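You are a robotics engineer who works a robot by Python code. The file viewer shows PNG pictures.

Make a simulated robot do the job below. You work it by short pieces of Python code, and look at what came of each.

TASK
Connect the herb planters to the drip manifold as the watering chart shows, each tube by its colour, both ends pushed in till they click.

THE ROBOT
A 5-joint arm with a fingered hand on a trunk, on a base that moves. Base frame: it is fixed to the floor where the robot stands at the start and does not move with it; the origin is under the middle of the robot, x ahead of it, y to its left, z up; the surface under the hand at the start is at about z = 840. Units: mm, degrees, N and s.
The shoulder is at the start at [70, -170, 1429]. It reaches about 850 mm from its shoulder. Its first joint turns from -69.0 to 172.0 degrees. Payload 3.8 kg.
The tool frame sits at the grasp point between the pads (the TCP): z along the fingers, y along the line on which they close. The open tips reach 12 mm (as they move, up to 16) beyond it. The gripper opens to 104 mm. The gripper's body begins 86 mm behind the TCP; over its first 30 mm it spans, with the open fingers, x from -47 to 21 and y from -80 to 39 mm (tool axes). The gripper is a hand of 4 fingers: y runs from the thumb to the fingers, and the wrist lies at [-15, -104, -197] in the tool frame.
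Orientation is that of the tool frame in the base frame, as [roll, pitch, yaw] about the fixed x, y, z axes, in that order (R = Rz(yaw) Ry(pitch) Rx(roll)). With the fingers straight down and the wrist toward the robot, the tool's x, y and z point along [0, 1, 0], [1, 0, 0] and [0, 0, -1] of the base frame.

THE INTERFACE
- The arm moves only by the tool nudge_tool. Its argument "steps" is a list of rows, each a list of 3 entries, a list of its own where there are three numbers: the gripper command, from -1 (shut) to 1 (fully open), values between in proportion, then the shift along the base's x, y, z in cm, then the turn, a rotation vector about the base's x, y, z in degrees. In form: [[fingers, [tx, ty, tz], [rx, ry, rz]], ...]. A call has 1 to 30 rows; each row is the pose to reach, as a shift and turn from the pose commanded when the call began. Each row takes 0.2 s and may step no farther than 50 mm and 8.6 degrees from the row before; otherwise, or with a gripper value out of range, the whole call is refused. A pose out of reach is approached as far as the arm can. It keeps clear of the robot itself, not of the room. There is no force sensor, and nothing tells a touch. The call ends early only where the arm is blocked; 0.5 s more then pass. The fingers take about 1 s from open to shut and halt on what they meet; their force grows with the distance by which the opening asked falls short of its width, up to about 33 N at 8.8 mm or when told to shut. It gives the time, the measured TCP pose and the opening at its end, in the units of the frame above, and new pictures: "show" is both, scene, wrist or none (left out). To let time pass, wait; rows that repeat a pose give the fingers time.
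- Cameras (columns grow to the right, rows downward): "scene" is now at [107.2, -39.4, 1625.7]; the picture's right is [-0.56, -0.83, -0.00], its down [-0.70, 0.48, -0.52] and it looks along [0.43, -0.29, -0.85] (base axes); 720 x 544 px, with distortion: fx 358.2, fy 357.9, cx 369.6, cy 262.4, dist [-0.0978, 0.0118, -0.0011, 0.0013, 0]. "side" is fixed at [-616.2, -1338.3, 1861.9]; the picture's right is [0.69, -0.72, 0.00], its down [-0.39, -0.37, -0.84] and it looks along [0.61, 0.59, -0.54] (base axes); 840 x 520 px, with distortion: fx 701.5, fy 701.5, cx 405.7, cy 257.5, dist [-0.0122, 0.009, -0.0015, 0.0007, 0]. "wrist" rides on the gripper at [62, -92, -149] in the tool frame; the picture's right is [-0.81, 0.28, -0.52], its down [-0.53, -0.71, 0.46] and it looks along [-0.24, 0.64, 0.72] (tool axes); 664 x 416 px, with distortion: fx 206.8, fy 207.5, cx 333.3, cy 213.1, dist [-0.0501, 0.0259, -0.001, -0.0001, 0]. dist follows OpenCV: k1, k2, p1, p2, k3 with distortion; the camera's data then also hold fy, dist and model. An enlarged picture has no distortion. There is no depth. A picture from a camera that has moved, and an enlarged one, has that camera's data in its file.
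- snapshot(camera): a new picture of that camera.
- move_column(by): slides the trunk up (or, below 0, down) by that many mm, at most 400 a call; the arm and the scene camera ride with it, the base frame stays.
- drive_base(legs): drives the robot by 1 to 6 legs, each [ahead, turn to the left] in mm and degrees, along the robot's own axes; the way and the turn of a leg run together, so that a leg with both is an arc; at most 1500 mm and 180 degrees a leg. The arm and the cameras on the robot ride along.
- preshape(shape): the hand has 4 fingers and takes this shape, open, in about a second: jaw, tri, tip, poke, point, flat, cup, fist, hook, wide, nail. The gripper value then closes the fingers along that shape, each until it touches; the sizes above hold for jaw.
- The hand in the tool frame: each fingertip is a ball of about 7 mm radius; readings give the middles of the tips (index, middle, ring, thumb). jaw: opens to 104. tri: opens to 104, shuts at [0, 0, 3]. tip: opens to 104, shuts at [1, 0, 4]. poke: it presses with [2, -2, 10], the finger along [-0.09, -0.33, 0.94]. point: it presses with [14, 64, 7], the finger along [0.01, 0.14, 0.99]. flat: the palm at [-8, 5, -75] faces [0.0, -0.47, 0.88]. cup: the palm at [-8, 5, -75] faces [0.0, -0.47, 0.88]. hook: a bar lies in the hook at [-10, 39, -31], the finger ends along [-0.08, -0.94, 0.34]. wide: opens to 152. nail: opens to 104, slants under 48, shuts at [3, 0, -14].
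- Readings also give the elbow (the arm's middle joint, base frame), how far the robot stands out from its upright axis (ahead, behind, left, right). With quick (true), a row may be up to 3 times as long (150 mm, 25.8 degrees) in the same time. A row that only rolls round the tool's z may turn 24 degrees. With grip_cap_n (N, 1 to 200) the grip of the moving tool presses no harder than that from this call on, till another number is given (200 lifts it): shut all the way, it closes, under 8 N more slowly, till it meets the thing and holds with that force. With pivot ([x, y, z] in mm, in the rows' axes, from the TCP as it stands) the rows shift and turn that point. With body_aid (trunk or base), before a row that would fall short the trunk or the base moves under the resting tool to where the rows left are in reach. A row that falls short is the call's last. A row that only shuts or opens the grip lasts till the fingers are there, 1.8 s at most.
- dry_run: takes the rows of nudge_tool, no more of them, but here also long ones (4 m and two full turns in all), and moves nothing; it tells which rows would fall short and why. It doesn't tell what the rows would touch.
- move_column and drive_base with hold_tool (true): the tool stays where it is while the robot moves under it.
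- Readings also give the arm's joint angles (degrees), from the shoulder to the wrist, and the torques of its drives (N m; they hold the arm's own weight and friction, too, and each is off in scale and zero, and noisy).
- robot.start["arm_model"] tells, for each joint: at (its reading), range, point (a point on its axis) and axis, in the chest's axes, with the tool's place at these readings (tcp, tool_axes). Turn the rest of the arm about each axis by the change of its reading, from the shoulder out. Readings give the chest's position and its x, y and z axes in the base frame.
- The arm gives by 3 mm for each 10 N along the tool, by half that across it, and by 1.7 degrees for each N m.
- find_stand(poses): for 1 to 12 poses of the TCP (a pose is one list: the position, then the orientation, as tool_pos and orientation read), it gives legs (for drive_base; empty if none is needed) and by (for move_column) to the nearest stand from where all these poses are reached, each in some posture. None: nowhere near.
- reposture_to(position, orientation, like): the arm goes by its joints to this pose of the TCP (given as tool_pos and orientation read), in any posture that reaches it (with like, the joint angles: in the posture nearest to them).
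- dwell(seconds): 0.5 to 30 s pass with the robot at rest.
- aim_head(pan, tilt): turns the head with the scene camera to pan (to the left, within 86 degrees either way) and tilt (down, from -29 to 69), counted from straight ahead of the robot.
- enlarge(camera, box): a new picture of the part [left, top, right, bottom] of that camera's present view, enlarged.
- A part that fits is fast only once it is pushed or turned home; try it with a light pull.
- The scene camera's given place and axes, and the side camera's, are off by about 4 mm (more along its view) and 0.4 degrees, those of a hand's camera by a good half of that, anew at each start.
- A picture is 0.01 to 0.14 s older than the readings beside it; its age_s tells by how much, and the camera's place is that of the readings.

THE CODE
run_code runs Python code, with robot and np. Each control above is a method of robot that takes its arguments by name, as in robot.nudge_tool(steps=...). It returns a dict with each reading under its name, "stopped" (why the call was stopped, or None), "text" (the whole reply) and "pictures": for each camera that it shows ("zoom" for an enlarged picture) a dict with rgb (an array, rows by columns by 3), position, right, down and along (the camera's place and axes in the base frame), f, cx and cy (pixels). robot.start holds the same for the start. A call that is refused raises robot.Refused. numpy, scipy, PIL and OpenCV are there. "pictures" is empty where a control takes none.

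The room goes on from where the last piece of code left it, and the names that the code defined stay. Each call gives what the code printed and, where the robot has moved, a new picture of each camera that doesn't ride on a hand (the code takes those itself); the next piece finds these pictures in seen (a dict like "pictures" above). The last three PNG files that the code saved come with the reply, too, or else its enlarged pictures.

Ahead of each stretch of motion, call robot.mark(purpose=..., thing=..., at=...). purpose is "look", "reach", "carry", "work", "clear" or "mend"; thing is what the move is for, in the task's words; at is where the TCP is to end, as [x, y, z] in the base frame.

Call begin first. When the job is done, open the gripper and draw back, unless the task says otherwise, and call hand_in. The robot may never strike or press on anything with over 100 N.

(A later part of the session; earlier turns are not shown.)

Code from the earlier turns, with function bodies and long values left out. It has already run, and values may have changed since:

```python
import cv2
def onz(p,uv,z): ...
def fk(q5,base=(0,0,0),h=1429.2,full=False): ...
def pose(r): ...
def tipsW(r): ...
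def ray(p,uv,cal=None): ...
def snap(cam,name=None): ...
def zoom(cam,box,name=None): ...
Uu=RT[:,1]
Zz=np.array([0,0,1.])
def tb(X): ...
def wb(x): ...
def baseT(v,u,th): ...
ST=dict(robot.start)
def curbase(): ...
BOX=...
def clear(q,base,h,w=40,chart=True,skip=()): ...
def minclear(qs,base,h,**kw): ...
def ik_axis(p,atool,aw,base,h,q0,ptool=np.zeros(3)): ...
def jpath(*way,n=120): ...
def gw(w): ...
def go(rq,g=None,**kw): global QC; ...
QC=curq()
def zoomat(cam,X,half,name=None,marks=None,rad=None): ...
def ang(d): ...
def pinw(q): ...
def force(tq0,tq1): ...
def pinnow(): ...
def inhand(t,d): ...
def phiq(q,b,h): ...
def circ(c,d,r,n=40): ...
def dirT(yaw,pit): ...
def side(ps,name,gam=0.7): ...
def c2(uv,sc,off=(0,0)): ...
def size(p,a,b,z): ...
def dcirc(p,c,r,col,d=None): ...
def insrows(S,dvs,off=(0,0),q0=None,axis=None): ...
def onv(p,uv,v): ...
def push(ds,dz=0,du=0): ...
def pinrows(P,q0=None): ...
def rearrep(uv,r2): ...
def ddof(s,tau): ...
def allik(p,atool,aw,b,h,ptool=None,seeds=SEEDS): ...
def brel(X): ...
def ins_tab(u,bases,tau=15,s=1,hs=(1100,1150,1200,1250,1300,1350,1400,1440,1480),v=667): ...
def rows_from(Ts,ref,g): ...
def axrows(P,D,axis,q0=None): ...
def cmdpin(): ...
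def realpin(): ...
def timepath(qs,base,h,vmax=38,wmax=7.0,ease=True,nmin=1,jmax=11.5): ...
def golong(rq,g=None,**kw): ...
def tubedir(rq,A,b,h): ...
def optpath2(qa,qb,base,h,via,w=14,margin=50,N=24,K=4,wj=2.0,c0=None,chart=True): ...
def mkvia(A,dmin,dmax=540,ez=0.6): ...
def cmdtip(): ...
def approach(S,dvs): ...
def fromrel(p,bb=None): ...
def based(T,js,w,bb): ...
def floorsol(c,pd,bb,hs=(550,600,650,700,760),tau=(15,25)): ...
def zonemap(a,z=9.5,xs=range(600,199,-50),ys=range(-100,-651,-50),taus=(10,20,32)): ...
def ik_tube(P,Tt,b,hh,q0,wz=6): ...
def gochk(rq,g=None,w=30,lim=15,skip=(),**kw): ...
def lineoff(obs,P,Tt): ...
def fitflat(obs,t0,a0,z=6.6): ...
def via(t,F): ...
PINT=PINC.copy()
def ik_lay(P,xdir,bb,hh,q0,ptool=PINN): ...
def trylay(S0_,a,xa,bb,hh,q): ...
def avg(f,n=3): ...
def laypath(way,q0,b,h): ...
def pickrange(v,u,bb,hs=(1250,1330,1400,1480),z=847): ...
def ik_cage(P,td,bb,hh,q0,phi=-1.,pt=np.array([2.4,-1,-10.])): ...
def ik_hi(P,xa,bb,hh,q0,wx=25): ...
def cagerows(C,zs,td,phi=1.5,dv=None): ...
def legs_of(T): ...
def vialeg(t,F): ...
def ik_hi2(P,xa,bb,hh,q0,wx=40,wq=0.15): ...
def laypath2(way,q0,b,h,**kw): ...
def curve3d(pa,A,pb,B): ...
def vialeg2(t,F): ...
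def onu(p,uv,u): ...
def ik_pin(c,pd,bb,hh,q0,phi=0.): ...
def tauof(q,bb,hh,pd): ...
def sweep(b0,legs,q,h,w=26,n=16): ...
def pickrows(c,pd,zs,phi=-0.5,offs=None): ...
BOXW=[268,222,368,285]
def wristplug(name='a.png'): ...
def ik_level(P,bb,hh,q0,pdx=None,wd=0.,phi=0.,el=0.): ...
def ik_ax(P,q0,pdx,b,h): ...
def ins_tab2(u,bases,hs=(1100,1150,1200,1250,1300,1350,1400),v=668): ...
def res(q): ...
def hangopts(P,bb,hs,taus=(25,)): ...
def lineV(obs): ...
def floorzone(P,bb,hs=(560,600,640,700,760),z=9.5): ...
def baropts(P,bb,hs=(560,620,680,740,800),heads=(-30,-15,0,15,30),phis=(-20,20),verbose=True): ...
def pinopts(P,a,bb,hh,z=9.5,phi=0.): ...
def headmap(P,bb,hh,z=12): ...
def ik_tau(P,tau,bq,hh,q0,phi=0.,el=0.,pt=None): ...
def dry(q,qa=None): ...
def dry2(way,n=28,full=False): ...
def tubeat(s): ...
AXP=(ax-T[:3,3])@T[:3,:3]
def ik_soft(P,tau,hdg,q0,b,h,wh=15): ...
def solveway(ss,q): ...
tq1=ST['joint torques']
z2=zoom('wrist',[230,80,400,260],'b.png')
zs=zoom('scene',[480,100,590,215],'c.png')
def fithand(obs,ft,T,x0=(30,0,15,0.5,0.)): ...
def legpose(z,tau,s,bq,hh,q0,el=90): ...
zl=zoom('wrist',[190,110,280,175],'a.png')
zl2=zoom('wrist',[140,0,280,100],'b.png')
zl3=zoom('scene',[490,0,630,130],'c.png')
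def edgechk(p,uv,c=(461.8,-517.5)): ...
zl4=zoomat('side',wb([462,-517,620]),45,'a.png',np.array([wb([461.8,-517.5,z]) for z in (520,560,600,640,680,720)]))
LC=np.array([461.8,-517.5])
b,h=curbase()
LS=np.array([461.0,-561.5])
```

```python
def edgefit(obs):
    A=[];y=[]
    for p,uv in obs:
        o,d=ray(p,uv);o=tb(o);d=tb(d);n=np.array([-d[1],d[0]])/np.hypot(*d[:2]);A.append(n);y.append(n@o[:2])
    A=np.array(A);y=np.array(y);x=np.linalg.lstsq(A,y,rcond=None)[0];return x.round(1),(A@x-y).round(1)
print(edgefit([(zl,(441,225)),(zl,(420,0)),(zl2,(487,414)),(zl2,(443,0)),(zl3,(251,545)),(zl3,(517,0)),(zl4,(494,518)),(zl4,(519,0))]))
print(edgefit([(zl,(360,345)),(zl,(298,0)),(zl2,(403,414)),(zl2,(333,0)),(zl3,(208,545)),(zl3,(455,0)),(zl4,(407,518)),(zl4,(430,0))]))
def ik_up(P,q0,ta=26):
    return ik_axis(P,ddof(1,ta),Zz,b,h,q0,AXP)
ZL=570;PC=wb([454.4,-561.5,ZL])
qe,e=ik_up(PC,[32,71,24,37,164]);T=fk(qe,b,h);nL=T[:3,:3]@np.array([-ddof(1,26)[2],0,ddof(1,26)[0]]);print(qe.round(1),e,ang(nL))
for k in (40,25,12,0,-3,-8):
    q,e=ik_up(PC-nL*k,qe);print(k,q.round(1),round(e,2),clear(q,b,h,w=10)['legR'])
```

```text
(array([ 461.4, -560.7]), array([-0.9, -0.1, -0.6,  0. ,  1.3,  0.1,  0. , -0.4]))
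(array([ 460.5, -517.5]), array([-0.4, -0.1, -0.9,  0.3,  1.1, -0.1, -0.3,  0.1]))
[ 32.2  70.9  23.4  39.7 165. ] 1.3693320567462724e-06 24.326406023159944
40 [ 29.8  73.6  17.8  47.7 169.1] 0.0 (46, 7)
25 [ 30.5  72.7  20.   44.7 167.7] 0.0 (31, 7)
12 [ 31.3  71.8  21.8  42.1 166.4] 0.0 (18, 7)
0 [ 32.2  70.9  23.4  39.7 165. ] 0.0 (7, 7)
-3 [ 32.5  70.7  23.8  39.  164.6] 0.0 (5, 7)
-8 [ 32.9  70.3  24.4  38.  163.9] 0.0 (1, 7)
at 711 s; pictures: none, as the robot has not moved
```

```python
BOX['legR']=([461,-561,0],[505,-517,810])
TAU=24;ZL=550;PC=wb([454.6,-561.0,ZL])
qe,e=ik_up(PC,[32,71,24,37,164],TAU);T=fk(qe,b,h);nL=T[:3,:3]@np.array([-ddof(1,TAU)[2],0,ddof(1,TAU)[0]]);print(qe.round(1),e,ang(nL))
app=np.array([ik_up(PC-nL*k,qe,TAU)[0] for k in (24,12,4,-0.5,-2.5)]);print(app.round(1))
pa=fk(QC,b,h);pa=pa[:3,3]+pa[:3,:3]@AXP
qd=[ik_soft(pa+Zz*dz,21,-14,QC,b,h,wh=5)[0] for dz in (-1.8,-2.8)]
ql=ik_soft(pa+Zz*22,21,-14,QC,b,h,wh=5)[0]
def viaL(t,F):
    r=[]
    for ti,(T,js) in zip(t,F):
        p=tb(T[:3,3]);r.append(2*max(0,p[0]-(400+32*max(0,(ti-0.85)/0.15))))
    return np.array(r)
path=optpath2(ql,app[0],b,h,viaL,w=10,margin=45,K=3)
mid=timepath(path,b,h,vmax=46,wmax=8.4,ease=False,jmax=14)
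rqL=np.vstack([ik_soft(pa+Zz*4,21,-14,QC,b,h,wh=5)[0],ql,mid,app[1:]])
for q in rqL:
    T,js=fk(q,b,h,True);d_=T[:3,:3]@ddof(1,TAU);print(q.round(),tb(T[:3,3]+T[:3,:3]@AXP).round(),'plug hd %.0f el %.0f'%(ang(d_),np.degrees(np.arcsin(min(1,d_[2])))),clear(q,b,h,w=10)['legR'],clear(q,b,h,w=10)['table'],based(T,js,10,b)[0].min().round())
Ts=[fk(x,b,h) for x in np.vstack([QC,rqL])];print(len(rqL),robot.dry_run(steps=rows_from(Ts[1:],Ts[0],[-1]*len(rqL)))['text'])
```

```text
[ 31.   70.1  22.3  40.4 163.5] 1.9698228068656453e-06 23.906573014543202
[[ 29.4  71.8  19.   45.3 166. ]
 [ 30.2  71.   20.7  42.8 164.8]
 [ 30.7  70.4  21.8  41.2 163.9]
 [ 31.1  70.1  22.4  40.3 163.4]
 [ 31.2  70.   22.6  39.9 163.2]]
[  3.  42.  56. -57. 118.] [ 334. -419.   15.] plug hd -11 el -3 (146, 7) (506, 16) 55.0
[  5.  42.  59. -65. 122.] [ 334. -419.   33.] plug hd -18 el -3 (147, 7) (504, 16) 58.0
[  2.  45.  58. -56. 127.] [ 351. -450.   54.] plug hd -15 el 5 (118, 7) (504, 16) 77.0
[ -0.  49.  57. -46. 131.] [ 366. -476.   79.] plug hd -12 el 12 (93, 7) (503, 16) 97.0
[ -3.  53.  56. -36. 135.] [ 381. -498.  108.] plug hd -8 el 19 (75, 7) (502, 16) 118.0
[ -5.  57.  54. -26. 141.] [ 393. -517.  141.] plug hd -4 el 25 (63, 7) (501, 16) 139.0
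[ -7.  61.  51. -14. 146.] [ 401. -535.  179.] plug hd 1 el 32 (53, 7) (479, 4) 162.0
[ -8.  64.  46.  -2. 151.] [ 405. -552.  219.] plug hd 5 el 37 (49, 7) (452, 4) 177.0
[ -8.  68.  41.   8. 156.] [ 407. -567.  261.] plug hd 7 el 43 (51, 7) (426, 4) 188.0
[ -6.  70.  35.  18. 159.] [ 406. -580.  303.] plug hd 10 el 47 (55, 10) (401, 4) 198.0
[ -4.  72.  30.  26. 162.] [ 404. -590.  347.] plug hd 12 el 53 (60, 10) (378, 4) 206.0
[  1.  74.  25.  33. 164.] [ 402. -595.  391.] plug hd 13 el 59 (64, 10) (359, 4) 212.0
[  7.  74.  22.  39. 166.] [ 404. -595.  436.] plug hd 14 el 66 (63, 10) (344, 4) 217.0
[ 14.  74.  20.  43. 166.] [ 411. -590.  475.] plug hd 15 el 74 (55, 10) (326, 7) 219.0
[ 22.  73.  19.  44. 166.] [ 421. -581.  512.] plug hd 16 el 82 (42, 10) (289, 7) 220.0
[ 29.  72.  19.  45. 166.] [ 433. -571.  550.] plug hd 73 el 90 (30, 7) (251, 7) 222.0
[ 30.  71.  21.  43. 165.] [ 444. -566.  550.] plug hd 74 el 90 (18, 7) (251, 7) 221.0
[ 31.  70.  22.  41. 164.] [ 451. -563.  550.] plug hd 74 el 90 (11, 10) (251, 7) 220.0
[ 31.  70.  22.  40. 163.] [ 455. -561.  550.] plug hd -105 el 90 (7, 10) (251, 7) 219.0
[ 31.  70.  23.  40. 163.] [ 457. -560.  550.] plug hd -105 el 90 (5, 10) (251, 7) 219.0
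20 every row is in reach
fingertips at the last pose, as now bent (base frame): [[194.0, -707.0, 551.0], [144.0, -694.0, 519.0], [144.0, -692.0, 500.0], [192.0, -684.0, 549.0]]
at 711 s; pictures: scene, side
```

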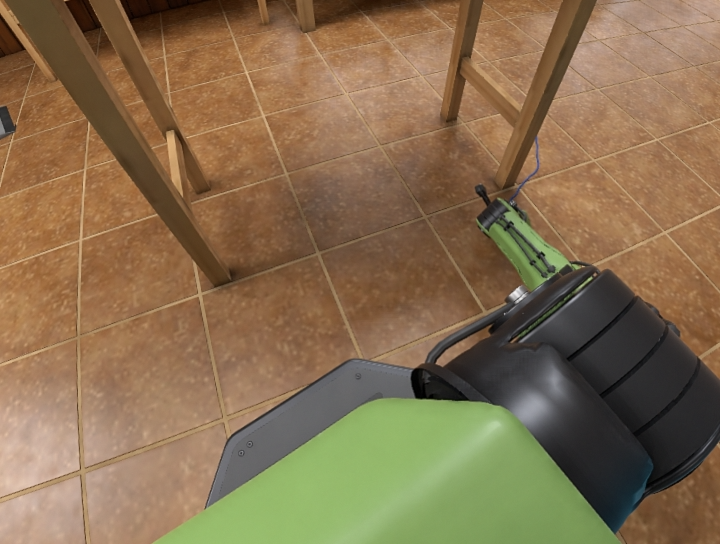

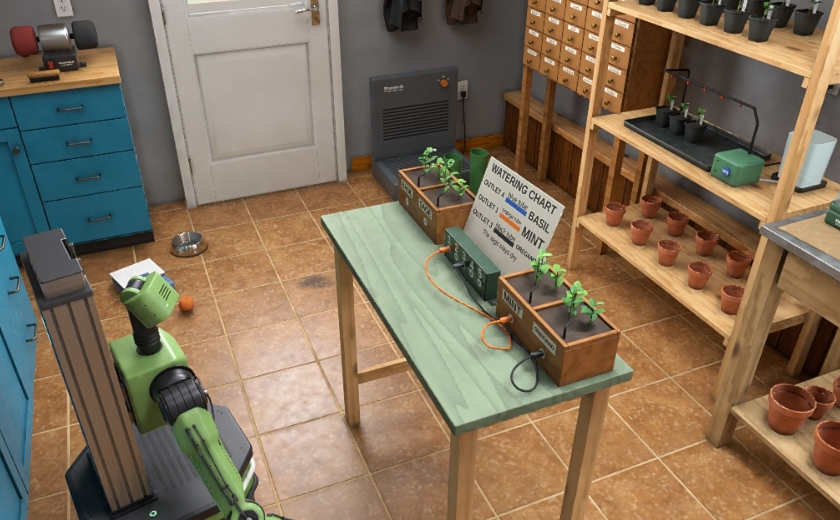

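```python
go(np.array(qd+[qd[-1]]),g=-1,grip_cap_n=1.5);print(tb(tipsW(ST))[[0,3]].round(1),ST['fingertips'],'F',tb(force(tq1,ST['joint torques'])).round(1))
zw=zoom('wrist',BOXW,'a.png')
```

```text
t 711.8 tcp(tab) [ 334. -420.   15.] w 2.6 q [  3.2  41.4  54.7 -53.6 115.7] base(tab) [-167.7  136.6] th 11.52 h 575.6 | fk err [-1.3  1.3  0. ] [-0.  -0.1 -0. ]
  q-QC [-0.1  0.   0.1 -0.1 -0.8] lag(tab) [-0.2  0.5  0.1]
[[ 335.5 -430.4   10.6]
 [ 336.  -407.    11.1]] [[1.3, 10.1, 5.2], [-7.6, -3.3, -51.6], [-25.2, -6.2, -58.2], [-1.2, -13.1, 3.7]] F [-1.2  0.   1.7]
at 712 s; pictures: scene, side, a.png
```

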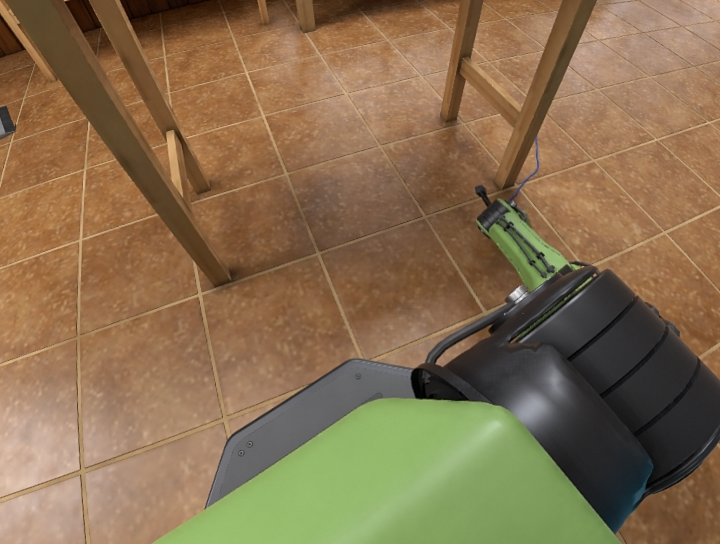

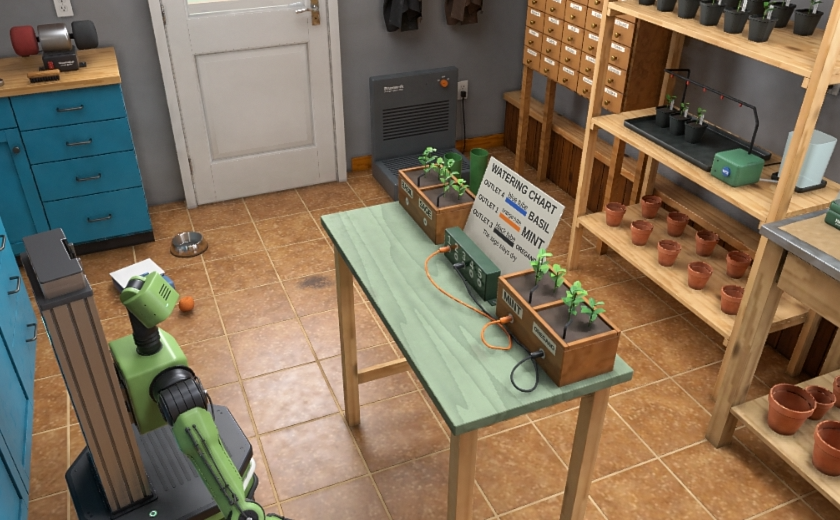

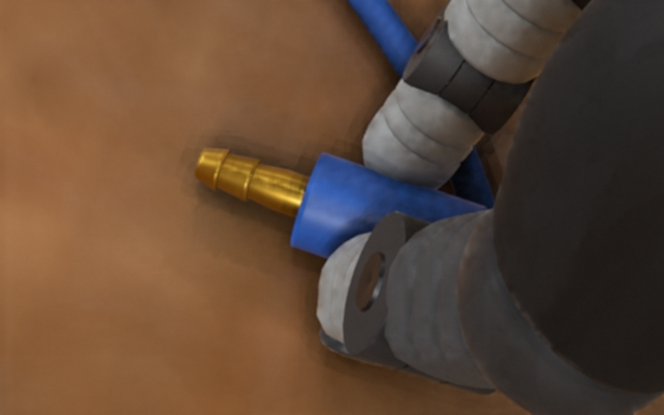

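```python
b,h=curbase()
pa=fk(QC,b,h);pa=pa[:3,3]+pa[:3,:3]@AXP
qd=[ik_soft(pa+Zz*dz,21,-14,QC,b,h,wh=5)[0] for dz in (-1.5,-2.4,-2.4)]
go(np.array(qd),g=-1);print(tb(tipsW(ST))[[0,3]].round(1),ST['fingertips'],'F',tb(force(tq1,ST['joint torques'])).round(1))
zw=zoom('wrist',BOXW,'a.png')
```

```text
t 712.5 tcp(tab) [ 332.7 -420.2   13.7] w 2.2 q [  3.1  41.4  54.4 -52.6 115.2] base(tab) [-167.7  136.8] th 11.52 h 575.7 | fk err [0.3 0.8 0.3] [-0.  -0.1 -0. ]
  q-QC [-0.1  0.1  0.4 -0.2 -0.7] lag(tab) [0.3 0.3 1.3]
[[ 334.5 -430.6    9.3]
 [ 334.6 -407.2    9.8]] [[1.3, 10.1, 5.2], [-7.5, -2.1, -49.6], [-25.9, -6.1, -58.0], [-1.2, -13.1, 3.7]] F [-1.1 -0.9  4.1]
at 713 s; pictures: scene, side, a.png
```

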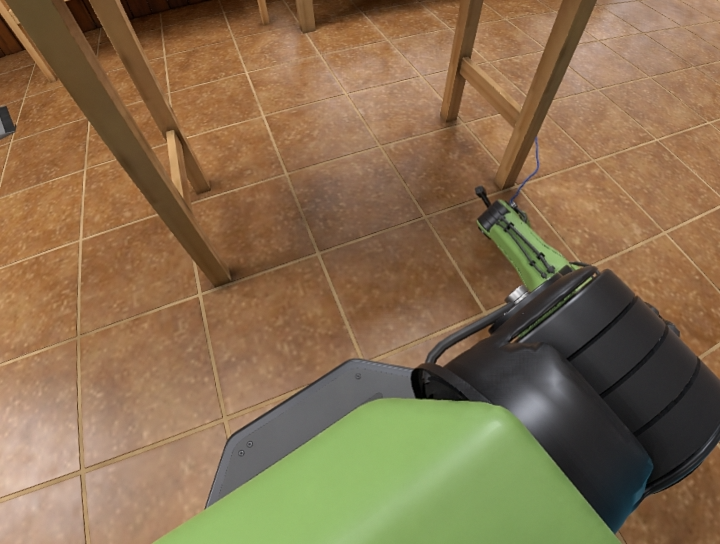

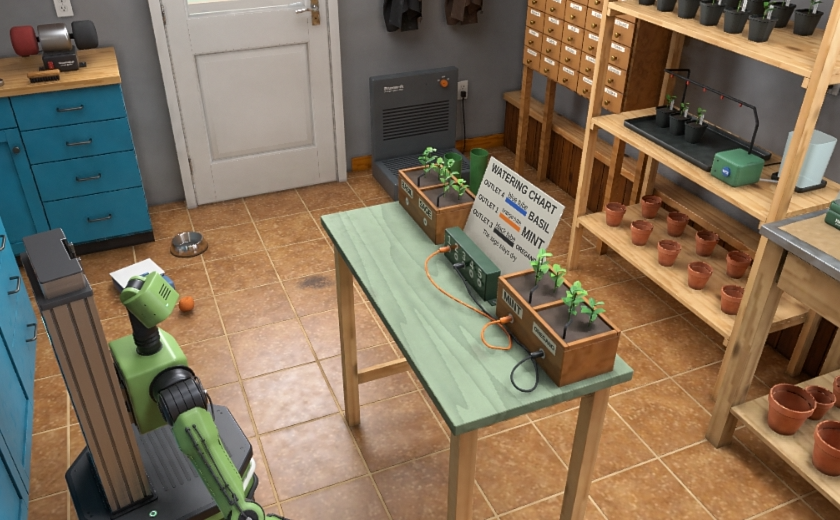

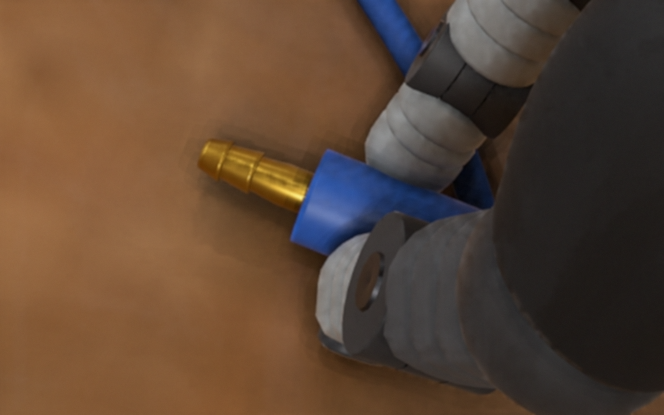

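```python
obs1=[(zw,'tip',(203,155)),(zw,'front',(309,194)),(zw,'side',(328,150)),(zw,'side',(478,206)),(zw,'side',(292,240)),(zw,'side',(326,256))]
t_,d_=fithand(obs1,ST['fingertips'],pose(ST))
t2,d2,e=fitflat(obs1,pinnow()+dirT(-14,0)*30,dirT(-14,0));print(tb(t2),ang(d2),e);TT,DD=inhand(t2,d2)
robot.mark(purpose='mend',thing='blue plug: seat it deeper in the pinch against the table leg corner',at=fk(rqL[-1],b,h)[:3,3].round().tolist())
go(np.vstack([QC,rqL]),g=-1,grip_cap_n=3.5)
tq2=ST['joint torques'];print(tb(tipsW(ST))[[0,3]].round(1),ST['fingertips'],tq2)
zw=zoom('wrist',BOXW,'a.png');zd=zoomat('side',PC,22,'b.png');zs=zoomat('scene',PC,22,'c.png')
```

```text
tau 38.1 yaw -13.7 behind tip 27.8 shallow by -6.77 rms 1.92
[ 363.8 -421.3    6.6] -7.8782508290990805 0.13115079544826627
tip in tool [26.5 -2.8 17.5] tau 20.5 yaw 0.6 grip behind tip 29.3 axis off pinch [-1.  -1.6  2.8]
t 717.2 tcp(tab) [ 448.  -567.6  548.9] w 0.4 q [ 31.5  70.1  21.8  40.8 162.3] base(tab) [-168.   136.3] th 11.45 h 575.6 | fk err [-1.   1.6 -0.2] [-0.   0.1 -0. ]
  q-QC [ 0.3  0.1 -0.8  0.9 -0.9] lag(tab) [-3.3 -1.7  0.5]
[[ 455.5 -574.1  551.9]
 [ 446.  -554.2  549.8]] [[0.9, 9.0, 5.1], [-8.1, -3.2, -53.2], [-25.2, -5.5, -61.3], [-0.4, -13.1, 3.6]] [6.77, 17.05, -0.09, 3.75, 0.09, 0.54, -0.24]
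at 719 s; pictures: scene, side, a.png, b.png, c.png
```

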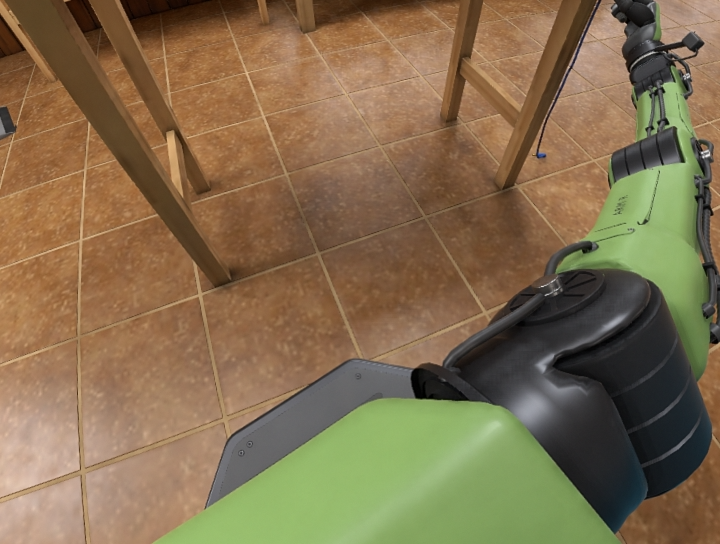

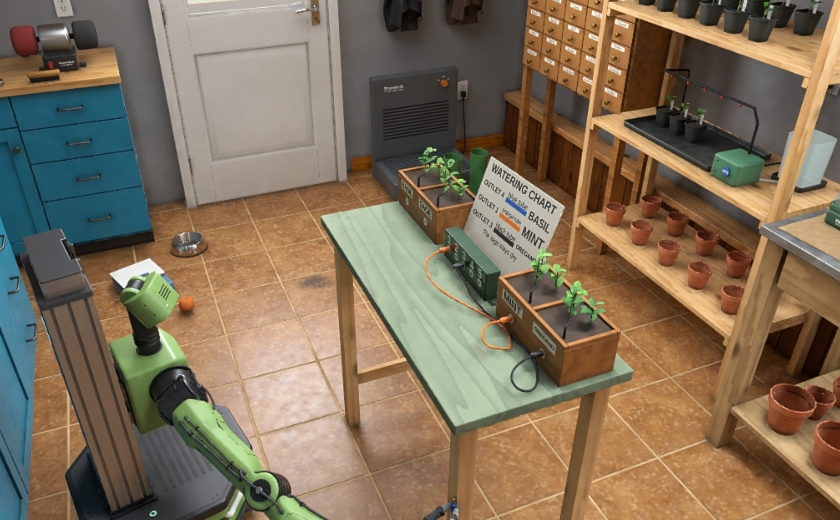

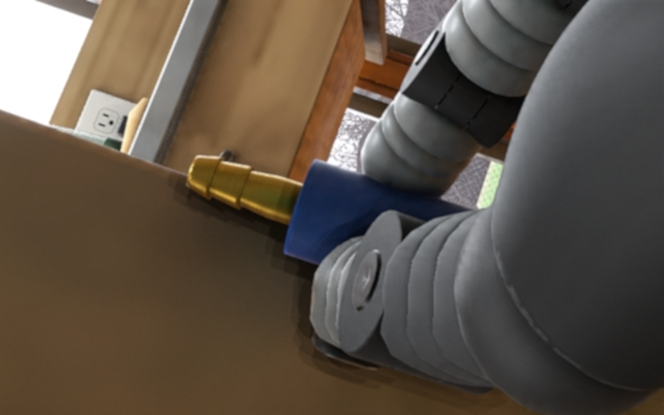

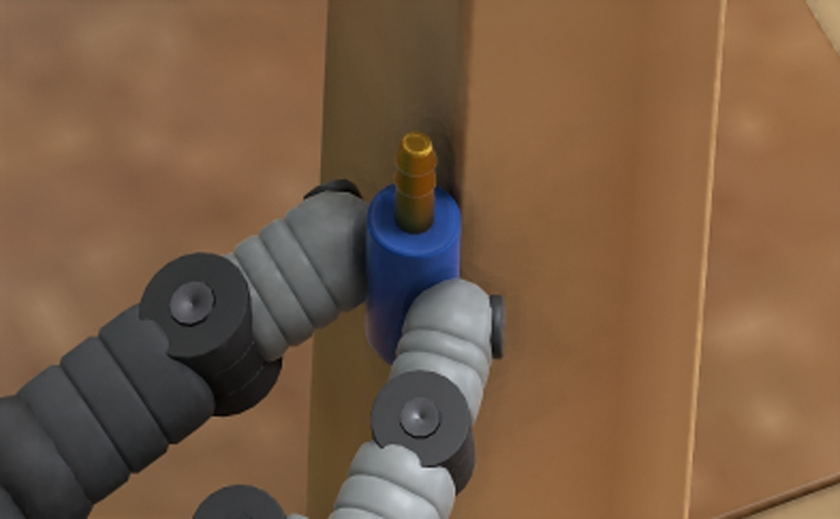

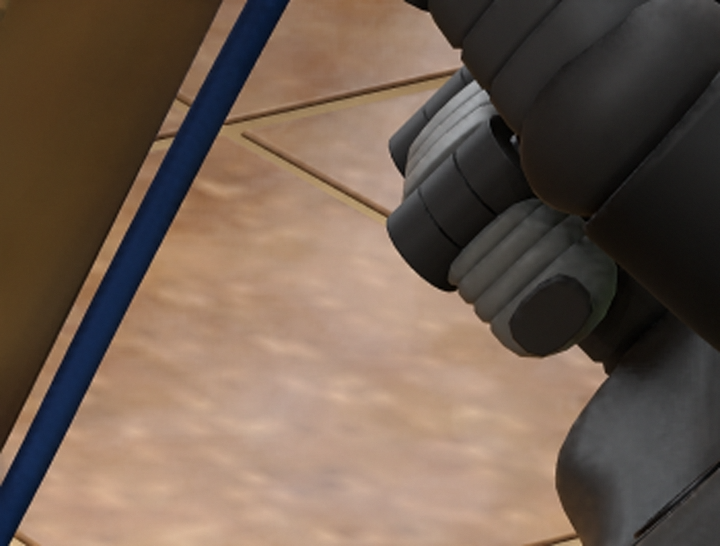

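```python
b,h=curbase()
pa=fk(QC,b,h);pa=pa[:3,3]+pa[:3,:3]@AXP
rq=np.array([ik_up(pa+nL*k+Uu*0.15*k,QC,TAU)[0] for k in (2,3.5,4.5,4.5)])
go(rq,g=-1,grip_cap_n=1.5);print(tb(tipsW(ST))[[0,3]].round(1),ST['fingertips'],'F',tb(force(tq2,ST['joint torques'])).round(1),ST['joint torques'])
zw=zoom('wrist',BOXW,'a.png');zd=zoomat('side',PC,22,'b.png')
```

```text
t 720.1 tcp(tab) [ 454.2 -561.4  548.6] w 0.4 q [ 31.5  69.8  22.7  40.1 162.1] base(tab) [-167.6  136.4] th 11.57 h 575.6 | fk err [-1.1  0.9  0.1] [-0. -0. -0.]
  q-QC [ 0.   0.2 -0.6  1.1 -0.6] lag(tab) [-2.8 -0.1  0.5]
[[ 461.  -566.   552.6]
 [ 452.1 -548.   549.5]] [[1.8, 6.9, 5.5], [-7.9, -2.7, -51.6], [-24.8, -6.4, -59.0], [-0.4, -13.1, 3.6]] F [ 2.8  1.7 -2. ] [6.19, 20.0, -0.02, 3.52, 0.07, 0.41, -0.07]
at 721 s; pictures: scene, side, a.png, b.png
```

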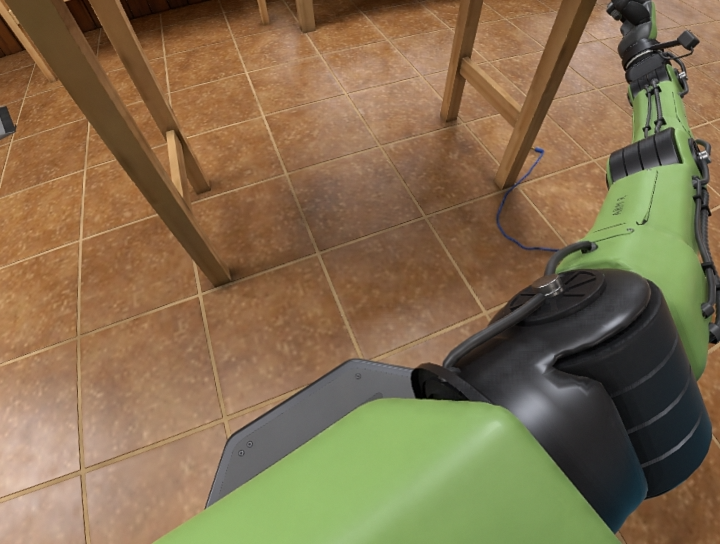

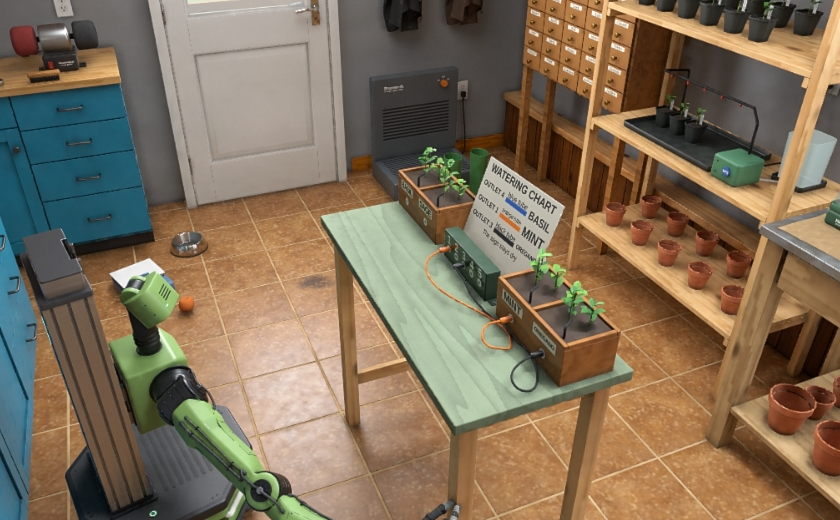

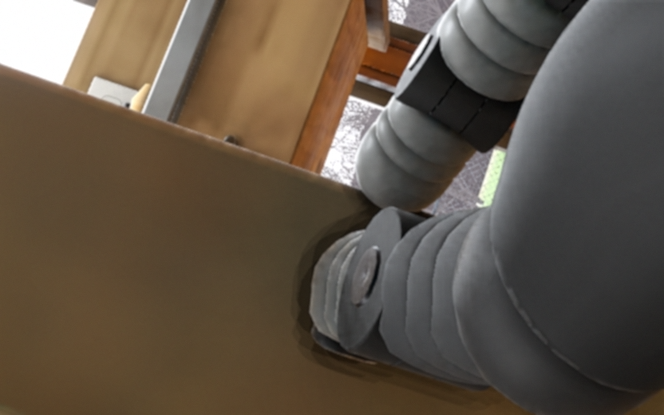

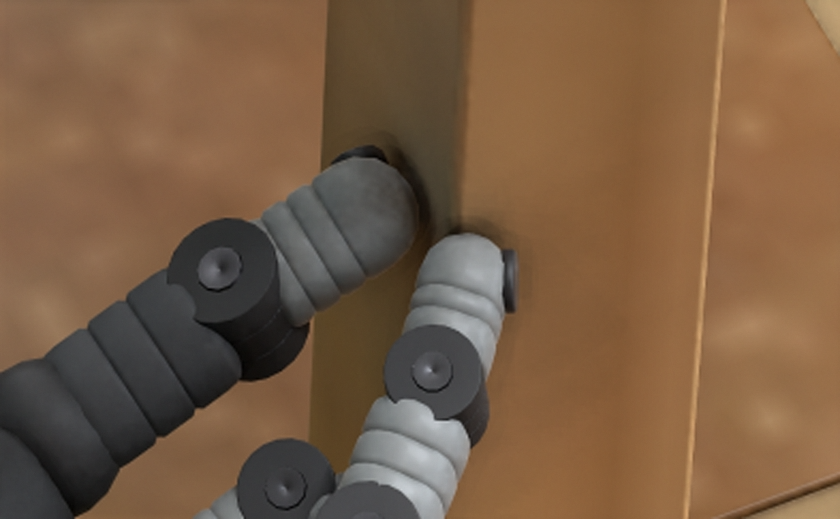

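```python
zs=zoom('scene',[470,120,650,280],'a.png');iw=snap('wrist','b.png');print(zs['rgb'].shape)
```

```text
(546, 720, 3)
at 721 s; pictures: a.png, b.png
```

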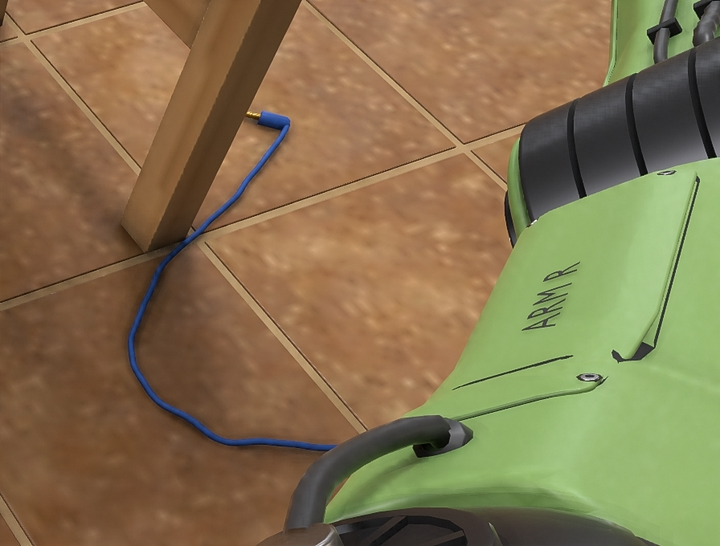

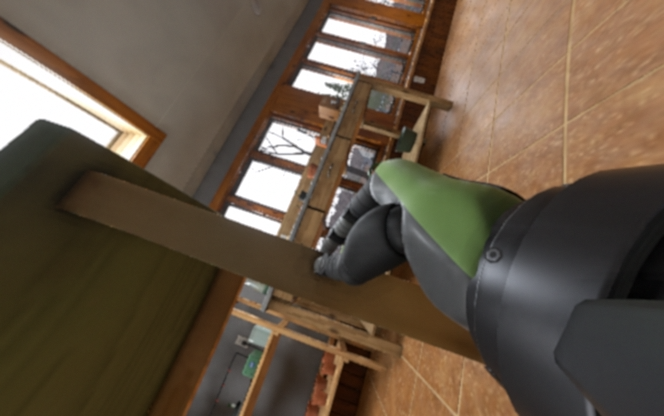

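```python
pts_=[(288,124),(272,150),(250,178),(237,197),(212,220),(190,240),(165,261),(153,285),(141,312),(131,337),(134,365),(148,390),(163,405),(188,416),(207,432),(226,442),(262,441),(300,446),(333,448)]
BLU=np.array([tb(onz(zs,uv,2.5))[:2] for uv in pts_]);sB=np.r_[0,np.cumsum(np.linalg.norm(np.diff(BLU,axis=0),axis=1))]
for p_,s_,d_ in zip(BLU,sB,np.diff(BLU,axis=0)):print('s%.0f'%s_,p_.round(),'dir %.0f'%np.degrees(np.arctan2(d_[1],d_[0])))
print(sB[-1],BLU[-1],tb(onz(zs,(247,115),6.6)))
```

```text
s0 [ 549. -745.] dir 123
s45 [ 525. -707.] dir 118
s94 [ 502. -664.] dir 121
s125 [ 486. -637.] dir 112
s168 [ 470. -598.] dir 111
s204 [ 457. -564.] dir 109
s242 [ 444. -528.] dir 127
s275 [ 424. -502.] dir 129
s311 [ 402. -474.] dir 130
s342 [ 381. -450.] dir 151
s373 [ 355. -435.] dir 172
s400 [ 328. -431.] dir -171
s418 [ 310. -434.] dir -144
s440 [ 292. -447.] dir -166
s460 [ 273. -452.] dir -149
s477 [ 258. -460.] dir -111
s507 [ 248. -488.] dir -122
s537 [ 231. -513.] dir -117
563.1929232773017 [ 219.4 -536.9] [ 572.8 -711.1    6.6]
at 721 s; pictures: none, as the robot has not moved
```

```python
b,h=curbase()
pa=fk(QC,b,h);pa=pa[:3,3]+pa[:3,:3]@AXP
qb=ik_up(pa-nL*30,QC,TAU)[0]
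qf,e,hd_,bd=ik_tau(wb([250,-430,130]),20,b,h,[-10,55,75,-55,130]);print(qf.round(),e,hd_,bd)
qf=np.array([-12,56,78,-55,128.]);print(tb(fk(qf,b,h)[:3,3]))
path=optpath2(qb,qf,b,h,viaL if False else None,w=26,margin=50,K=2)
rq=np.vstack([ik_up(pa-nL*10,QC,TAU)[0],qb,timepath(path,b,h,vmax=44,wmax=8.4)])
print(len(rq),minclear(rq[2:],b,h,w=26)['legR'],min(based(*fk(q,b,h,True),26,b)[0].min() for q in rq))
robot.mark(purpose='mend',thing='blue tube: reach for its dropped plug on the floor',at=wb([190,-590,13]).round().tolist())
gochk(rq,g=[gw(16),gw(20)]+[gw(26)]*(len(rq)-2),w=26,skip=('legR',),grip_cap_n=4)
iw=snap('wrist','a.png');zs=zoom('scene',[470,120,650,300],'b.png')
```

```text
[ 50.  45.   5. -97. 168.] 0.00015167149762442217 -105.45277274246632 197.1975967531382
[ 362.5 -439.5  136.5]
17 (38, 7) 136.22602763571288
t 725.3 tcp(tab) [ 362.6 -439.5  137.2] w 27.7 q [-12.4  56.2  78.3 -54.7 127.6] base(tab) [-167.6  136.4] th 11.52 h 575.6 | fk err [-0.7  0.8 -0.6] [-0.  -0.1 -0. ]
  q-QC [-0.4  0.2  0.3  0.3 -0.4] lag(tab) [-0.4  1.   0.1]
at 725 s; pictures: scene, side, a.png, b.png
```

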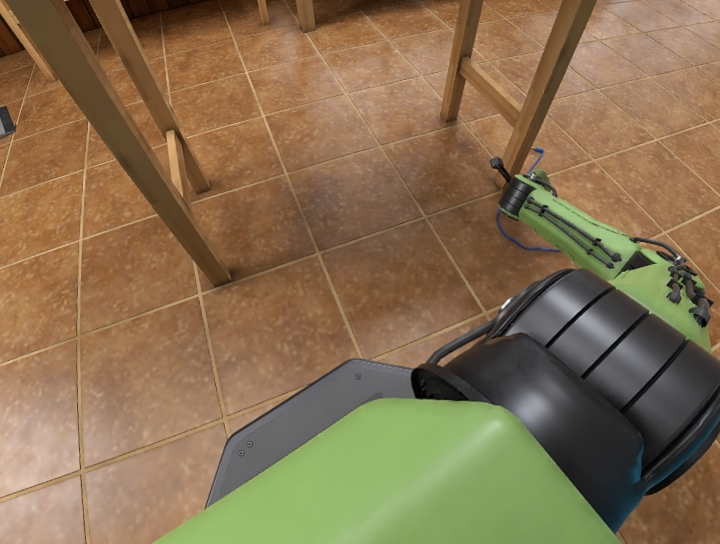

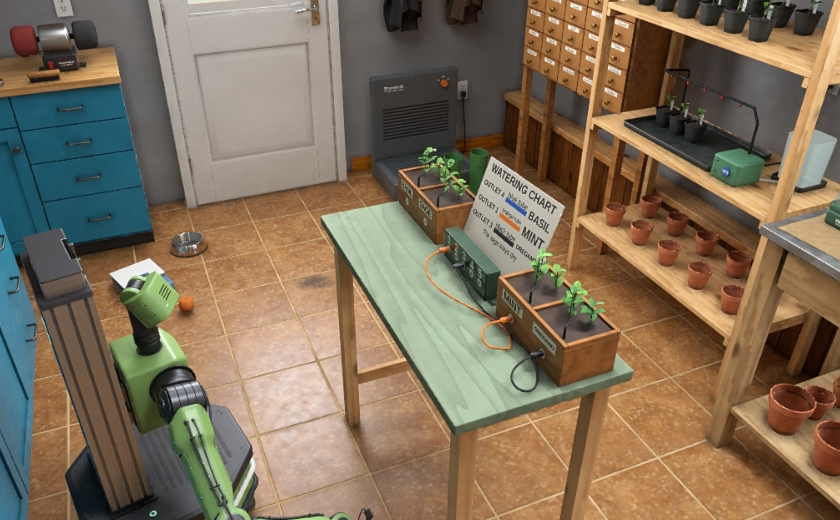

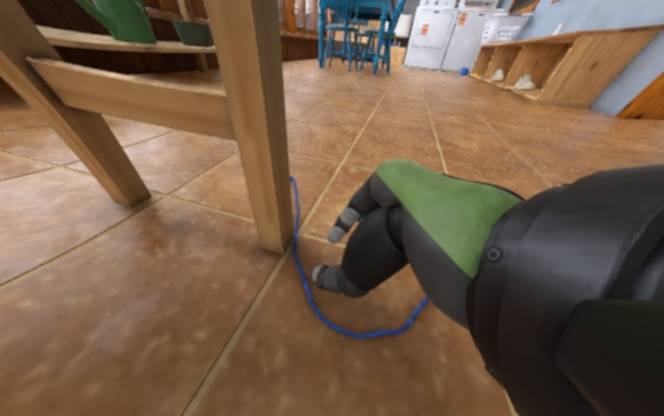

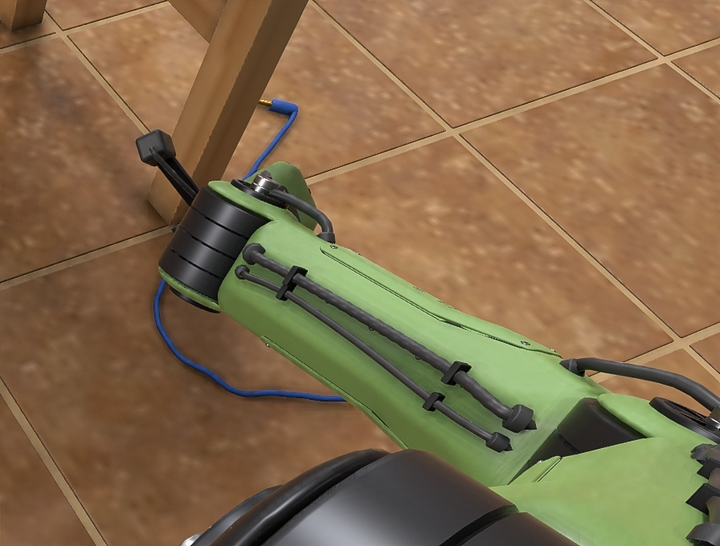

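```python
zo=zoom('side',[405,235,565,400],'a.png');print(zo['rgb'].shape)
hsv=cv2.cvtColor(zo['rgb'],cv2.COLOR_RGB2HSV)
zo2=zoom('side',[415,240,505,330],'b.png');print(zo2['rgb'].shape)
```

```text
(519, 840, 3)
(519, 840, 3)
at 725 s; pictures: a.png, b.png
```

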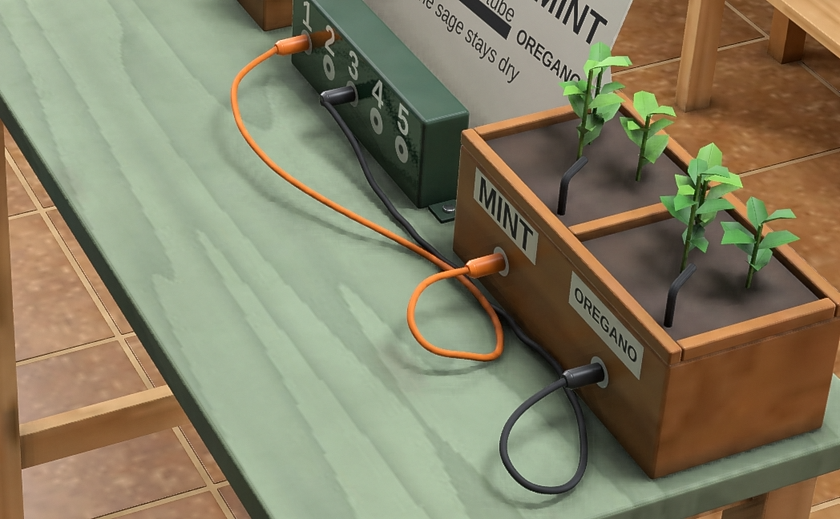

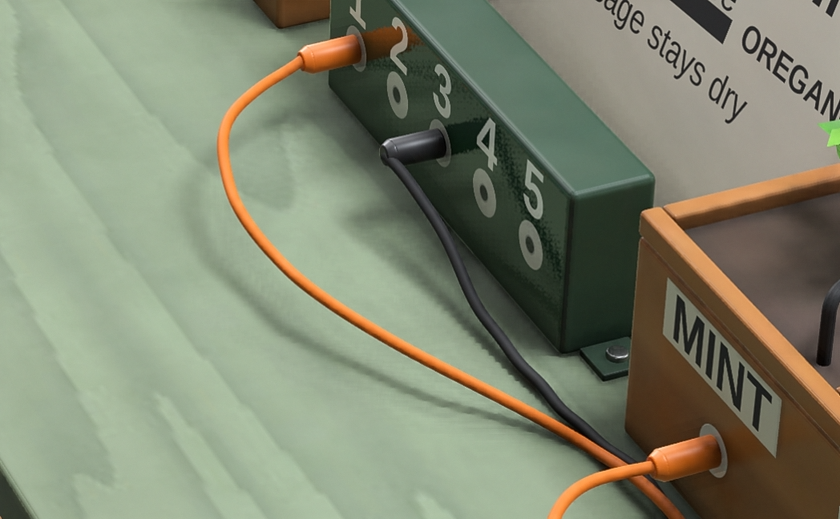

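```python
BOX['barR']=([503,-549,180],[800,-529,233])
def ik_bar(P,hdg,tau,bq,hh,q0):
    """plug flat along heading; roll left free"""
    return ik_axis(wb(P),ddof(1,tau),dirT(hdg,0),bq,hh,q0,PINT)
res_=[]
for bb in [(40,0,0),(90,0,0),(140,0,0),(90,-60,0),(140,-60,0),(90,0,-12),(140,0,-12),(90,-60,12),(140,-60,12),(140,60,0),(140,60,-12)]:
    bq=baseT(*bb)
    for hh in (560,620,680):
        for v_ in (620,680,730):
            for hdg in (-10,0,10):
                for ta in (10,20,30):
                    for sd in ([20,40,70,-70,100],):
                        q,e=ik_bar((v_,-539,240),hdg,ta,bq,hh,sd)
                        if e<0.3 and q[2]>22:
                            ph=phiq(q,bq,hh);c=clear(q,bq,hh,w=14)
                            if abs(ph)<16: res_.append((bb,hh,v_,hdg,ta,q.round().astype(int).tolist(),round(ph),c['legR'][0],c['legR2'][0]))
res_.sort(key=lambda x:-(min(x[7],45)-2*abs(x[6])-0.7*abs(x[3])))
for x in res_[:30]:print(x)
print(len(res_))
```

```text
((90, 0, 0), 560, 680, 0, 20, [32, 37, 76, -85, 83], 0, 51, 104)
((90, 0, 0), 620, 680, 0, 30, [22, 37, 75, -69, 95], 0, 49, 107)
((140, 0, 0), 560, 730, 0, 20, [32, 37, 76, -85, 83], 0, 59, 57)
((140, 0, 0), 620, 730, 0, 30, [22, 37, 75, -69, 95], 0, 57, 57)
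((140, 0, 0), 680, 680, 0, 20, [17, 37, 74, -71, 92], 0, 51, 103)
((140, 0, 0), 680, 680, 0, 30, [10, 39, 78, -63, 102], 0, 47, 107)
((90, -60, 12), 560, 730, 0, 10, [35, 43, 68, -94, 83], 0, 51, 50)
((140, 60, 0), 680, 730, 0, 30, [28, 37, 51, -49, 91], 0, 74, 57)
((140, 0, 0), 560, 680, 0, 10, [29, 40, 82, -96, 78], 1, 56, 84)
((140, 0, 0), 620, 680, 0, 10, [26, 38, 75, -88, 80], -1, 58, 80)
((90, -60, 12), 680, 680, 0, 10, [18, 41, 69, -83, 94], 1, 47, 84)
((140, -60, 12), 680, 730, 0, 10, [18, 41, 69, -83, 94], 1, 50, 54)
((140, 60, 0), 620, 730, 0, 20, [35, 38, 56, -67, 81], 1, 87, 57)
((140, 60, 0), 680, 680, 0, 10, [31, 38, 52, -69, 77], -1, 76, 79)
((140, 60, -12), 560, 680, 0, 30, [32, 31, 77, -72, 80], 1, 54, 107)
((140, 60, -12), 620, 680, 0, 30, [30, 29, 69, -64, 82], -1, 48, 107)
((40, 0, 0), 560, 680, 0, 30, [36, 35, 67, -73, 87], -2, 46, 107)
((90, 0, 0), 560, 730, 0, 30, [36, 35, 67, -73, 87], -2, 56, 57)
((90, 0, 0), 620, 680, 0, 20, [30, 35, 68, -77, 85], -2, 48, 101)
((140, 0, 0), 620, 730, 0, 20, [30, 35, 68, -77, 85], -2, 61, 57)
((90, -60, 12), 620, 730, 0, 10, [33, 41, 61, -86, 85], -2, 53, 46)
((90, -60, 12), 620, 730, 0, 20, [23, 42, 71, -80, 96], 2, 45, 57)
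((90, -60, 12), 680, 730, 0, 20, [23, 39, 61, -71, 97], -2, 48, 57)
((140, 60, 0), 620, 680, 0, 10, [30, 41, 64, -79, 77], 2, 79, 85)
((90, 0, 0), 620, 620, 0, 10, [24, 38, 78, -89, 82], 1, 42, 132)
((90, 0, 0), 560, 620, 0, 10, [26, 41, 85, -97, 79], 3, 45, 135)
((90, 0, 0), 560, 680, 0, 30, [24, 40, 83, -77, 93], 3, 52, 107)
((140, 0, 0), 560, 730, 0, 30, [24, 40, 83, -77, 93], 3, 58, 57)
((140, 0, 0), 620, 680, 0, 20, [17, 40, 83, -81, 91], 3, 55, 107)
((140, 0, 0), 680, 620, 0, 10, [11, 40, 83, -83, 89], 3, 45, 135)
731
at 725 s; pictures: none, as the robot has not moved
```

```python
for bb in [(90,0,0),(90,0,-12),(60,-20,0),(90,30,-15),(40,0,-5)]:
    for hh in (560,620):
        o=[]
        for a in range(-180,180,15):
            r=['%d'%t for q,t,bd,x in pinopts((195,-590),a,bb,hh) if bd>25 and q[0]>-63 and abs(q[4])<169 and q[2]>22 and x>0 and -10<t<50]
            if r:o.append('%d:%s'%(a,'/'.join(r)))
        print(bb,hh,' '.join(o))
```

```text
(90, 0, 0) 560 -15:13 0:4 75:14 90:4 105:-3
(90, 0, 0) 620 -45:22 -30:16 -15:10 0:2 15:-8 45:24 60:9 75:-1 90:-9
(90, 0, -12) 560 -75:29 -60:26 -45:23 -30:19 -15:15 0:10 15:4 30:-3 60:5 75:-4
(90, 0, -12) 620 -75:22 -60:18 -45:14 -30:11 -15:7 0:3 15:0/-7 30:-4 45:-8
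(60, -20, 0) 560 -30:21 -15:14 0:7 15:-1 75:16 90:6 105:-2
(60, -20, 0) 620 -45:21 -30:15 -15:9 0:3 15:-8 45:28 60:10 75:-1 90:-9
(90, 30, -15) 560 -75:27 -60:25 -45:23 -30:21 -15:18 0:15 15:13 30:20
(90, 30, -15) 620 -90:22 -75:19 -60:16 -45:14 -30:12 -15:11 0:12 15:24
(40, 0, -5) 560 -60:30 -45:26 -30:22 -15:17 0:12 15:5 30:-2 60:13 75:1 90:-6
(40, 0, -5) 620 -75:26 -60:22 -45:19 -30:15 -15:11 0:7 15:3 30:-1/-6 45:-5 60:-9
at 725 s; pictures: none, as the robot has not moved
```

```python
b,h=curbase();bq=baseT(90,10,-12)
o=pinopts((195,-590),-30,(90,10,-12),h);print([(x[0].round(),round(x[1])) for x in o])
q0_=o[0][0];q1_,e=ik_axis(wb([195,-590,95]),ddof(1,20),dirT(-30,0),bq,h,q0_,PINT);print(q1_.round(),e,tb(fk(q1_,b,h)[:3,3]))
rq=timepath(jpath(QC,q1_),b,h,vmax=42,wmax=8.4);print(len(rq),[tb(fk(q,b,h)[:3,3]).round().tolist() for q in rq],min(based(*fk(q,b,h,True),26,b)[0].min() for q in rq))
gochk(rq,g=gw(26),w=26)
iw=snap('wrist','a.png');zs=zoom('scene',[470,120,650,300],'b.png')
```

```text
[(array([-35.,  48.,  90., -62., 141.]), 19), (array([  8.,  38.,  51., -96.,  78.]), -35)]
[-46.  61. 108. -79. 153.] 1.5950181270678567e-05 [ 166.2 -372.1   98.4]
7 [[344.0, -434.0, 130.0], [314.0, -423.0, 119.0], [278.0, -411.0, 110.0], [241.0, -398.0, 103.0], [204.0, -385.0, 99.0], [177.0, -376.0, 98.0], [166.0, -372.0, 98.0]] 88.70398111138462
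t 727.9 tcp(tab) [ 167.2 -370.6   98.3] w 27.7 q [-45.9  61.1 108.  -78.1 152.2] base(tab) [-167.6  136.5] th 11.52 h 575.6 | fk err [-1.3  0.5 -0.6] [ 0.   0.1 -0.1]
  q-QC [-0.3  0.2  0.2  0.5 -0.8] lag(tab) [-0.4  1.4 -0.6]
at 728 s; pictures: scene, side, a.png, b.png
```

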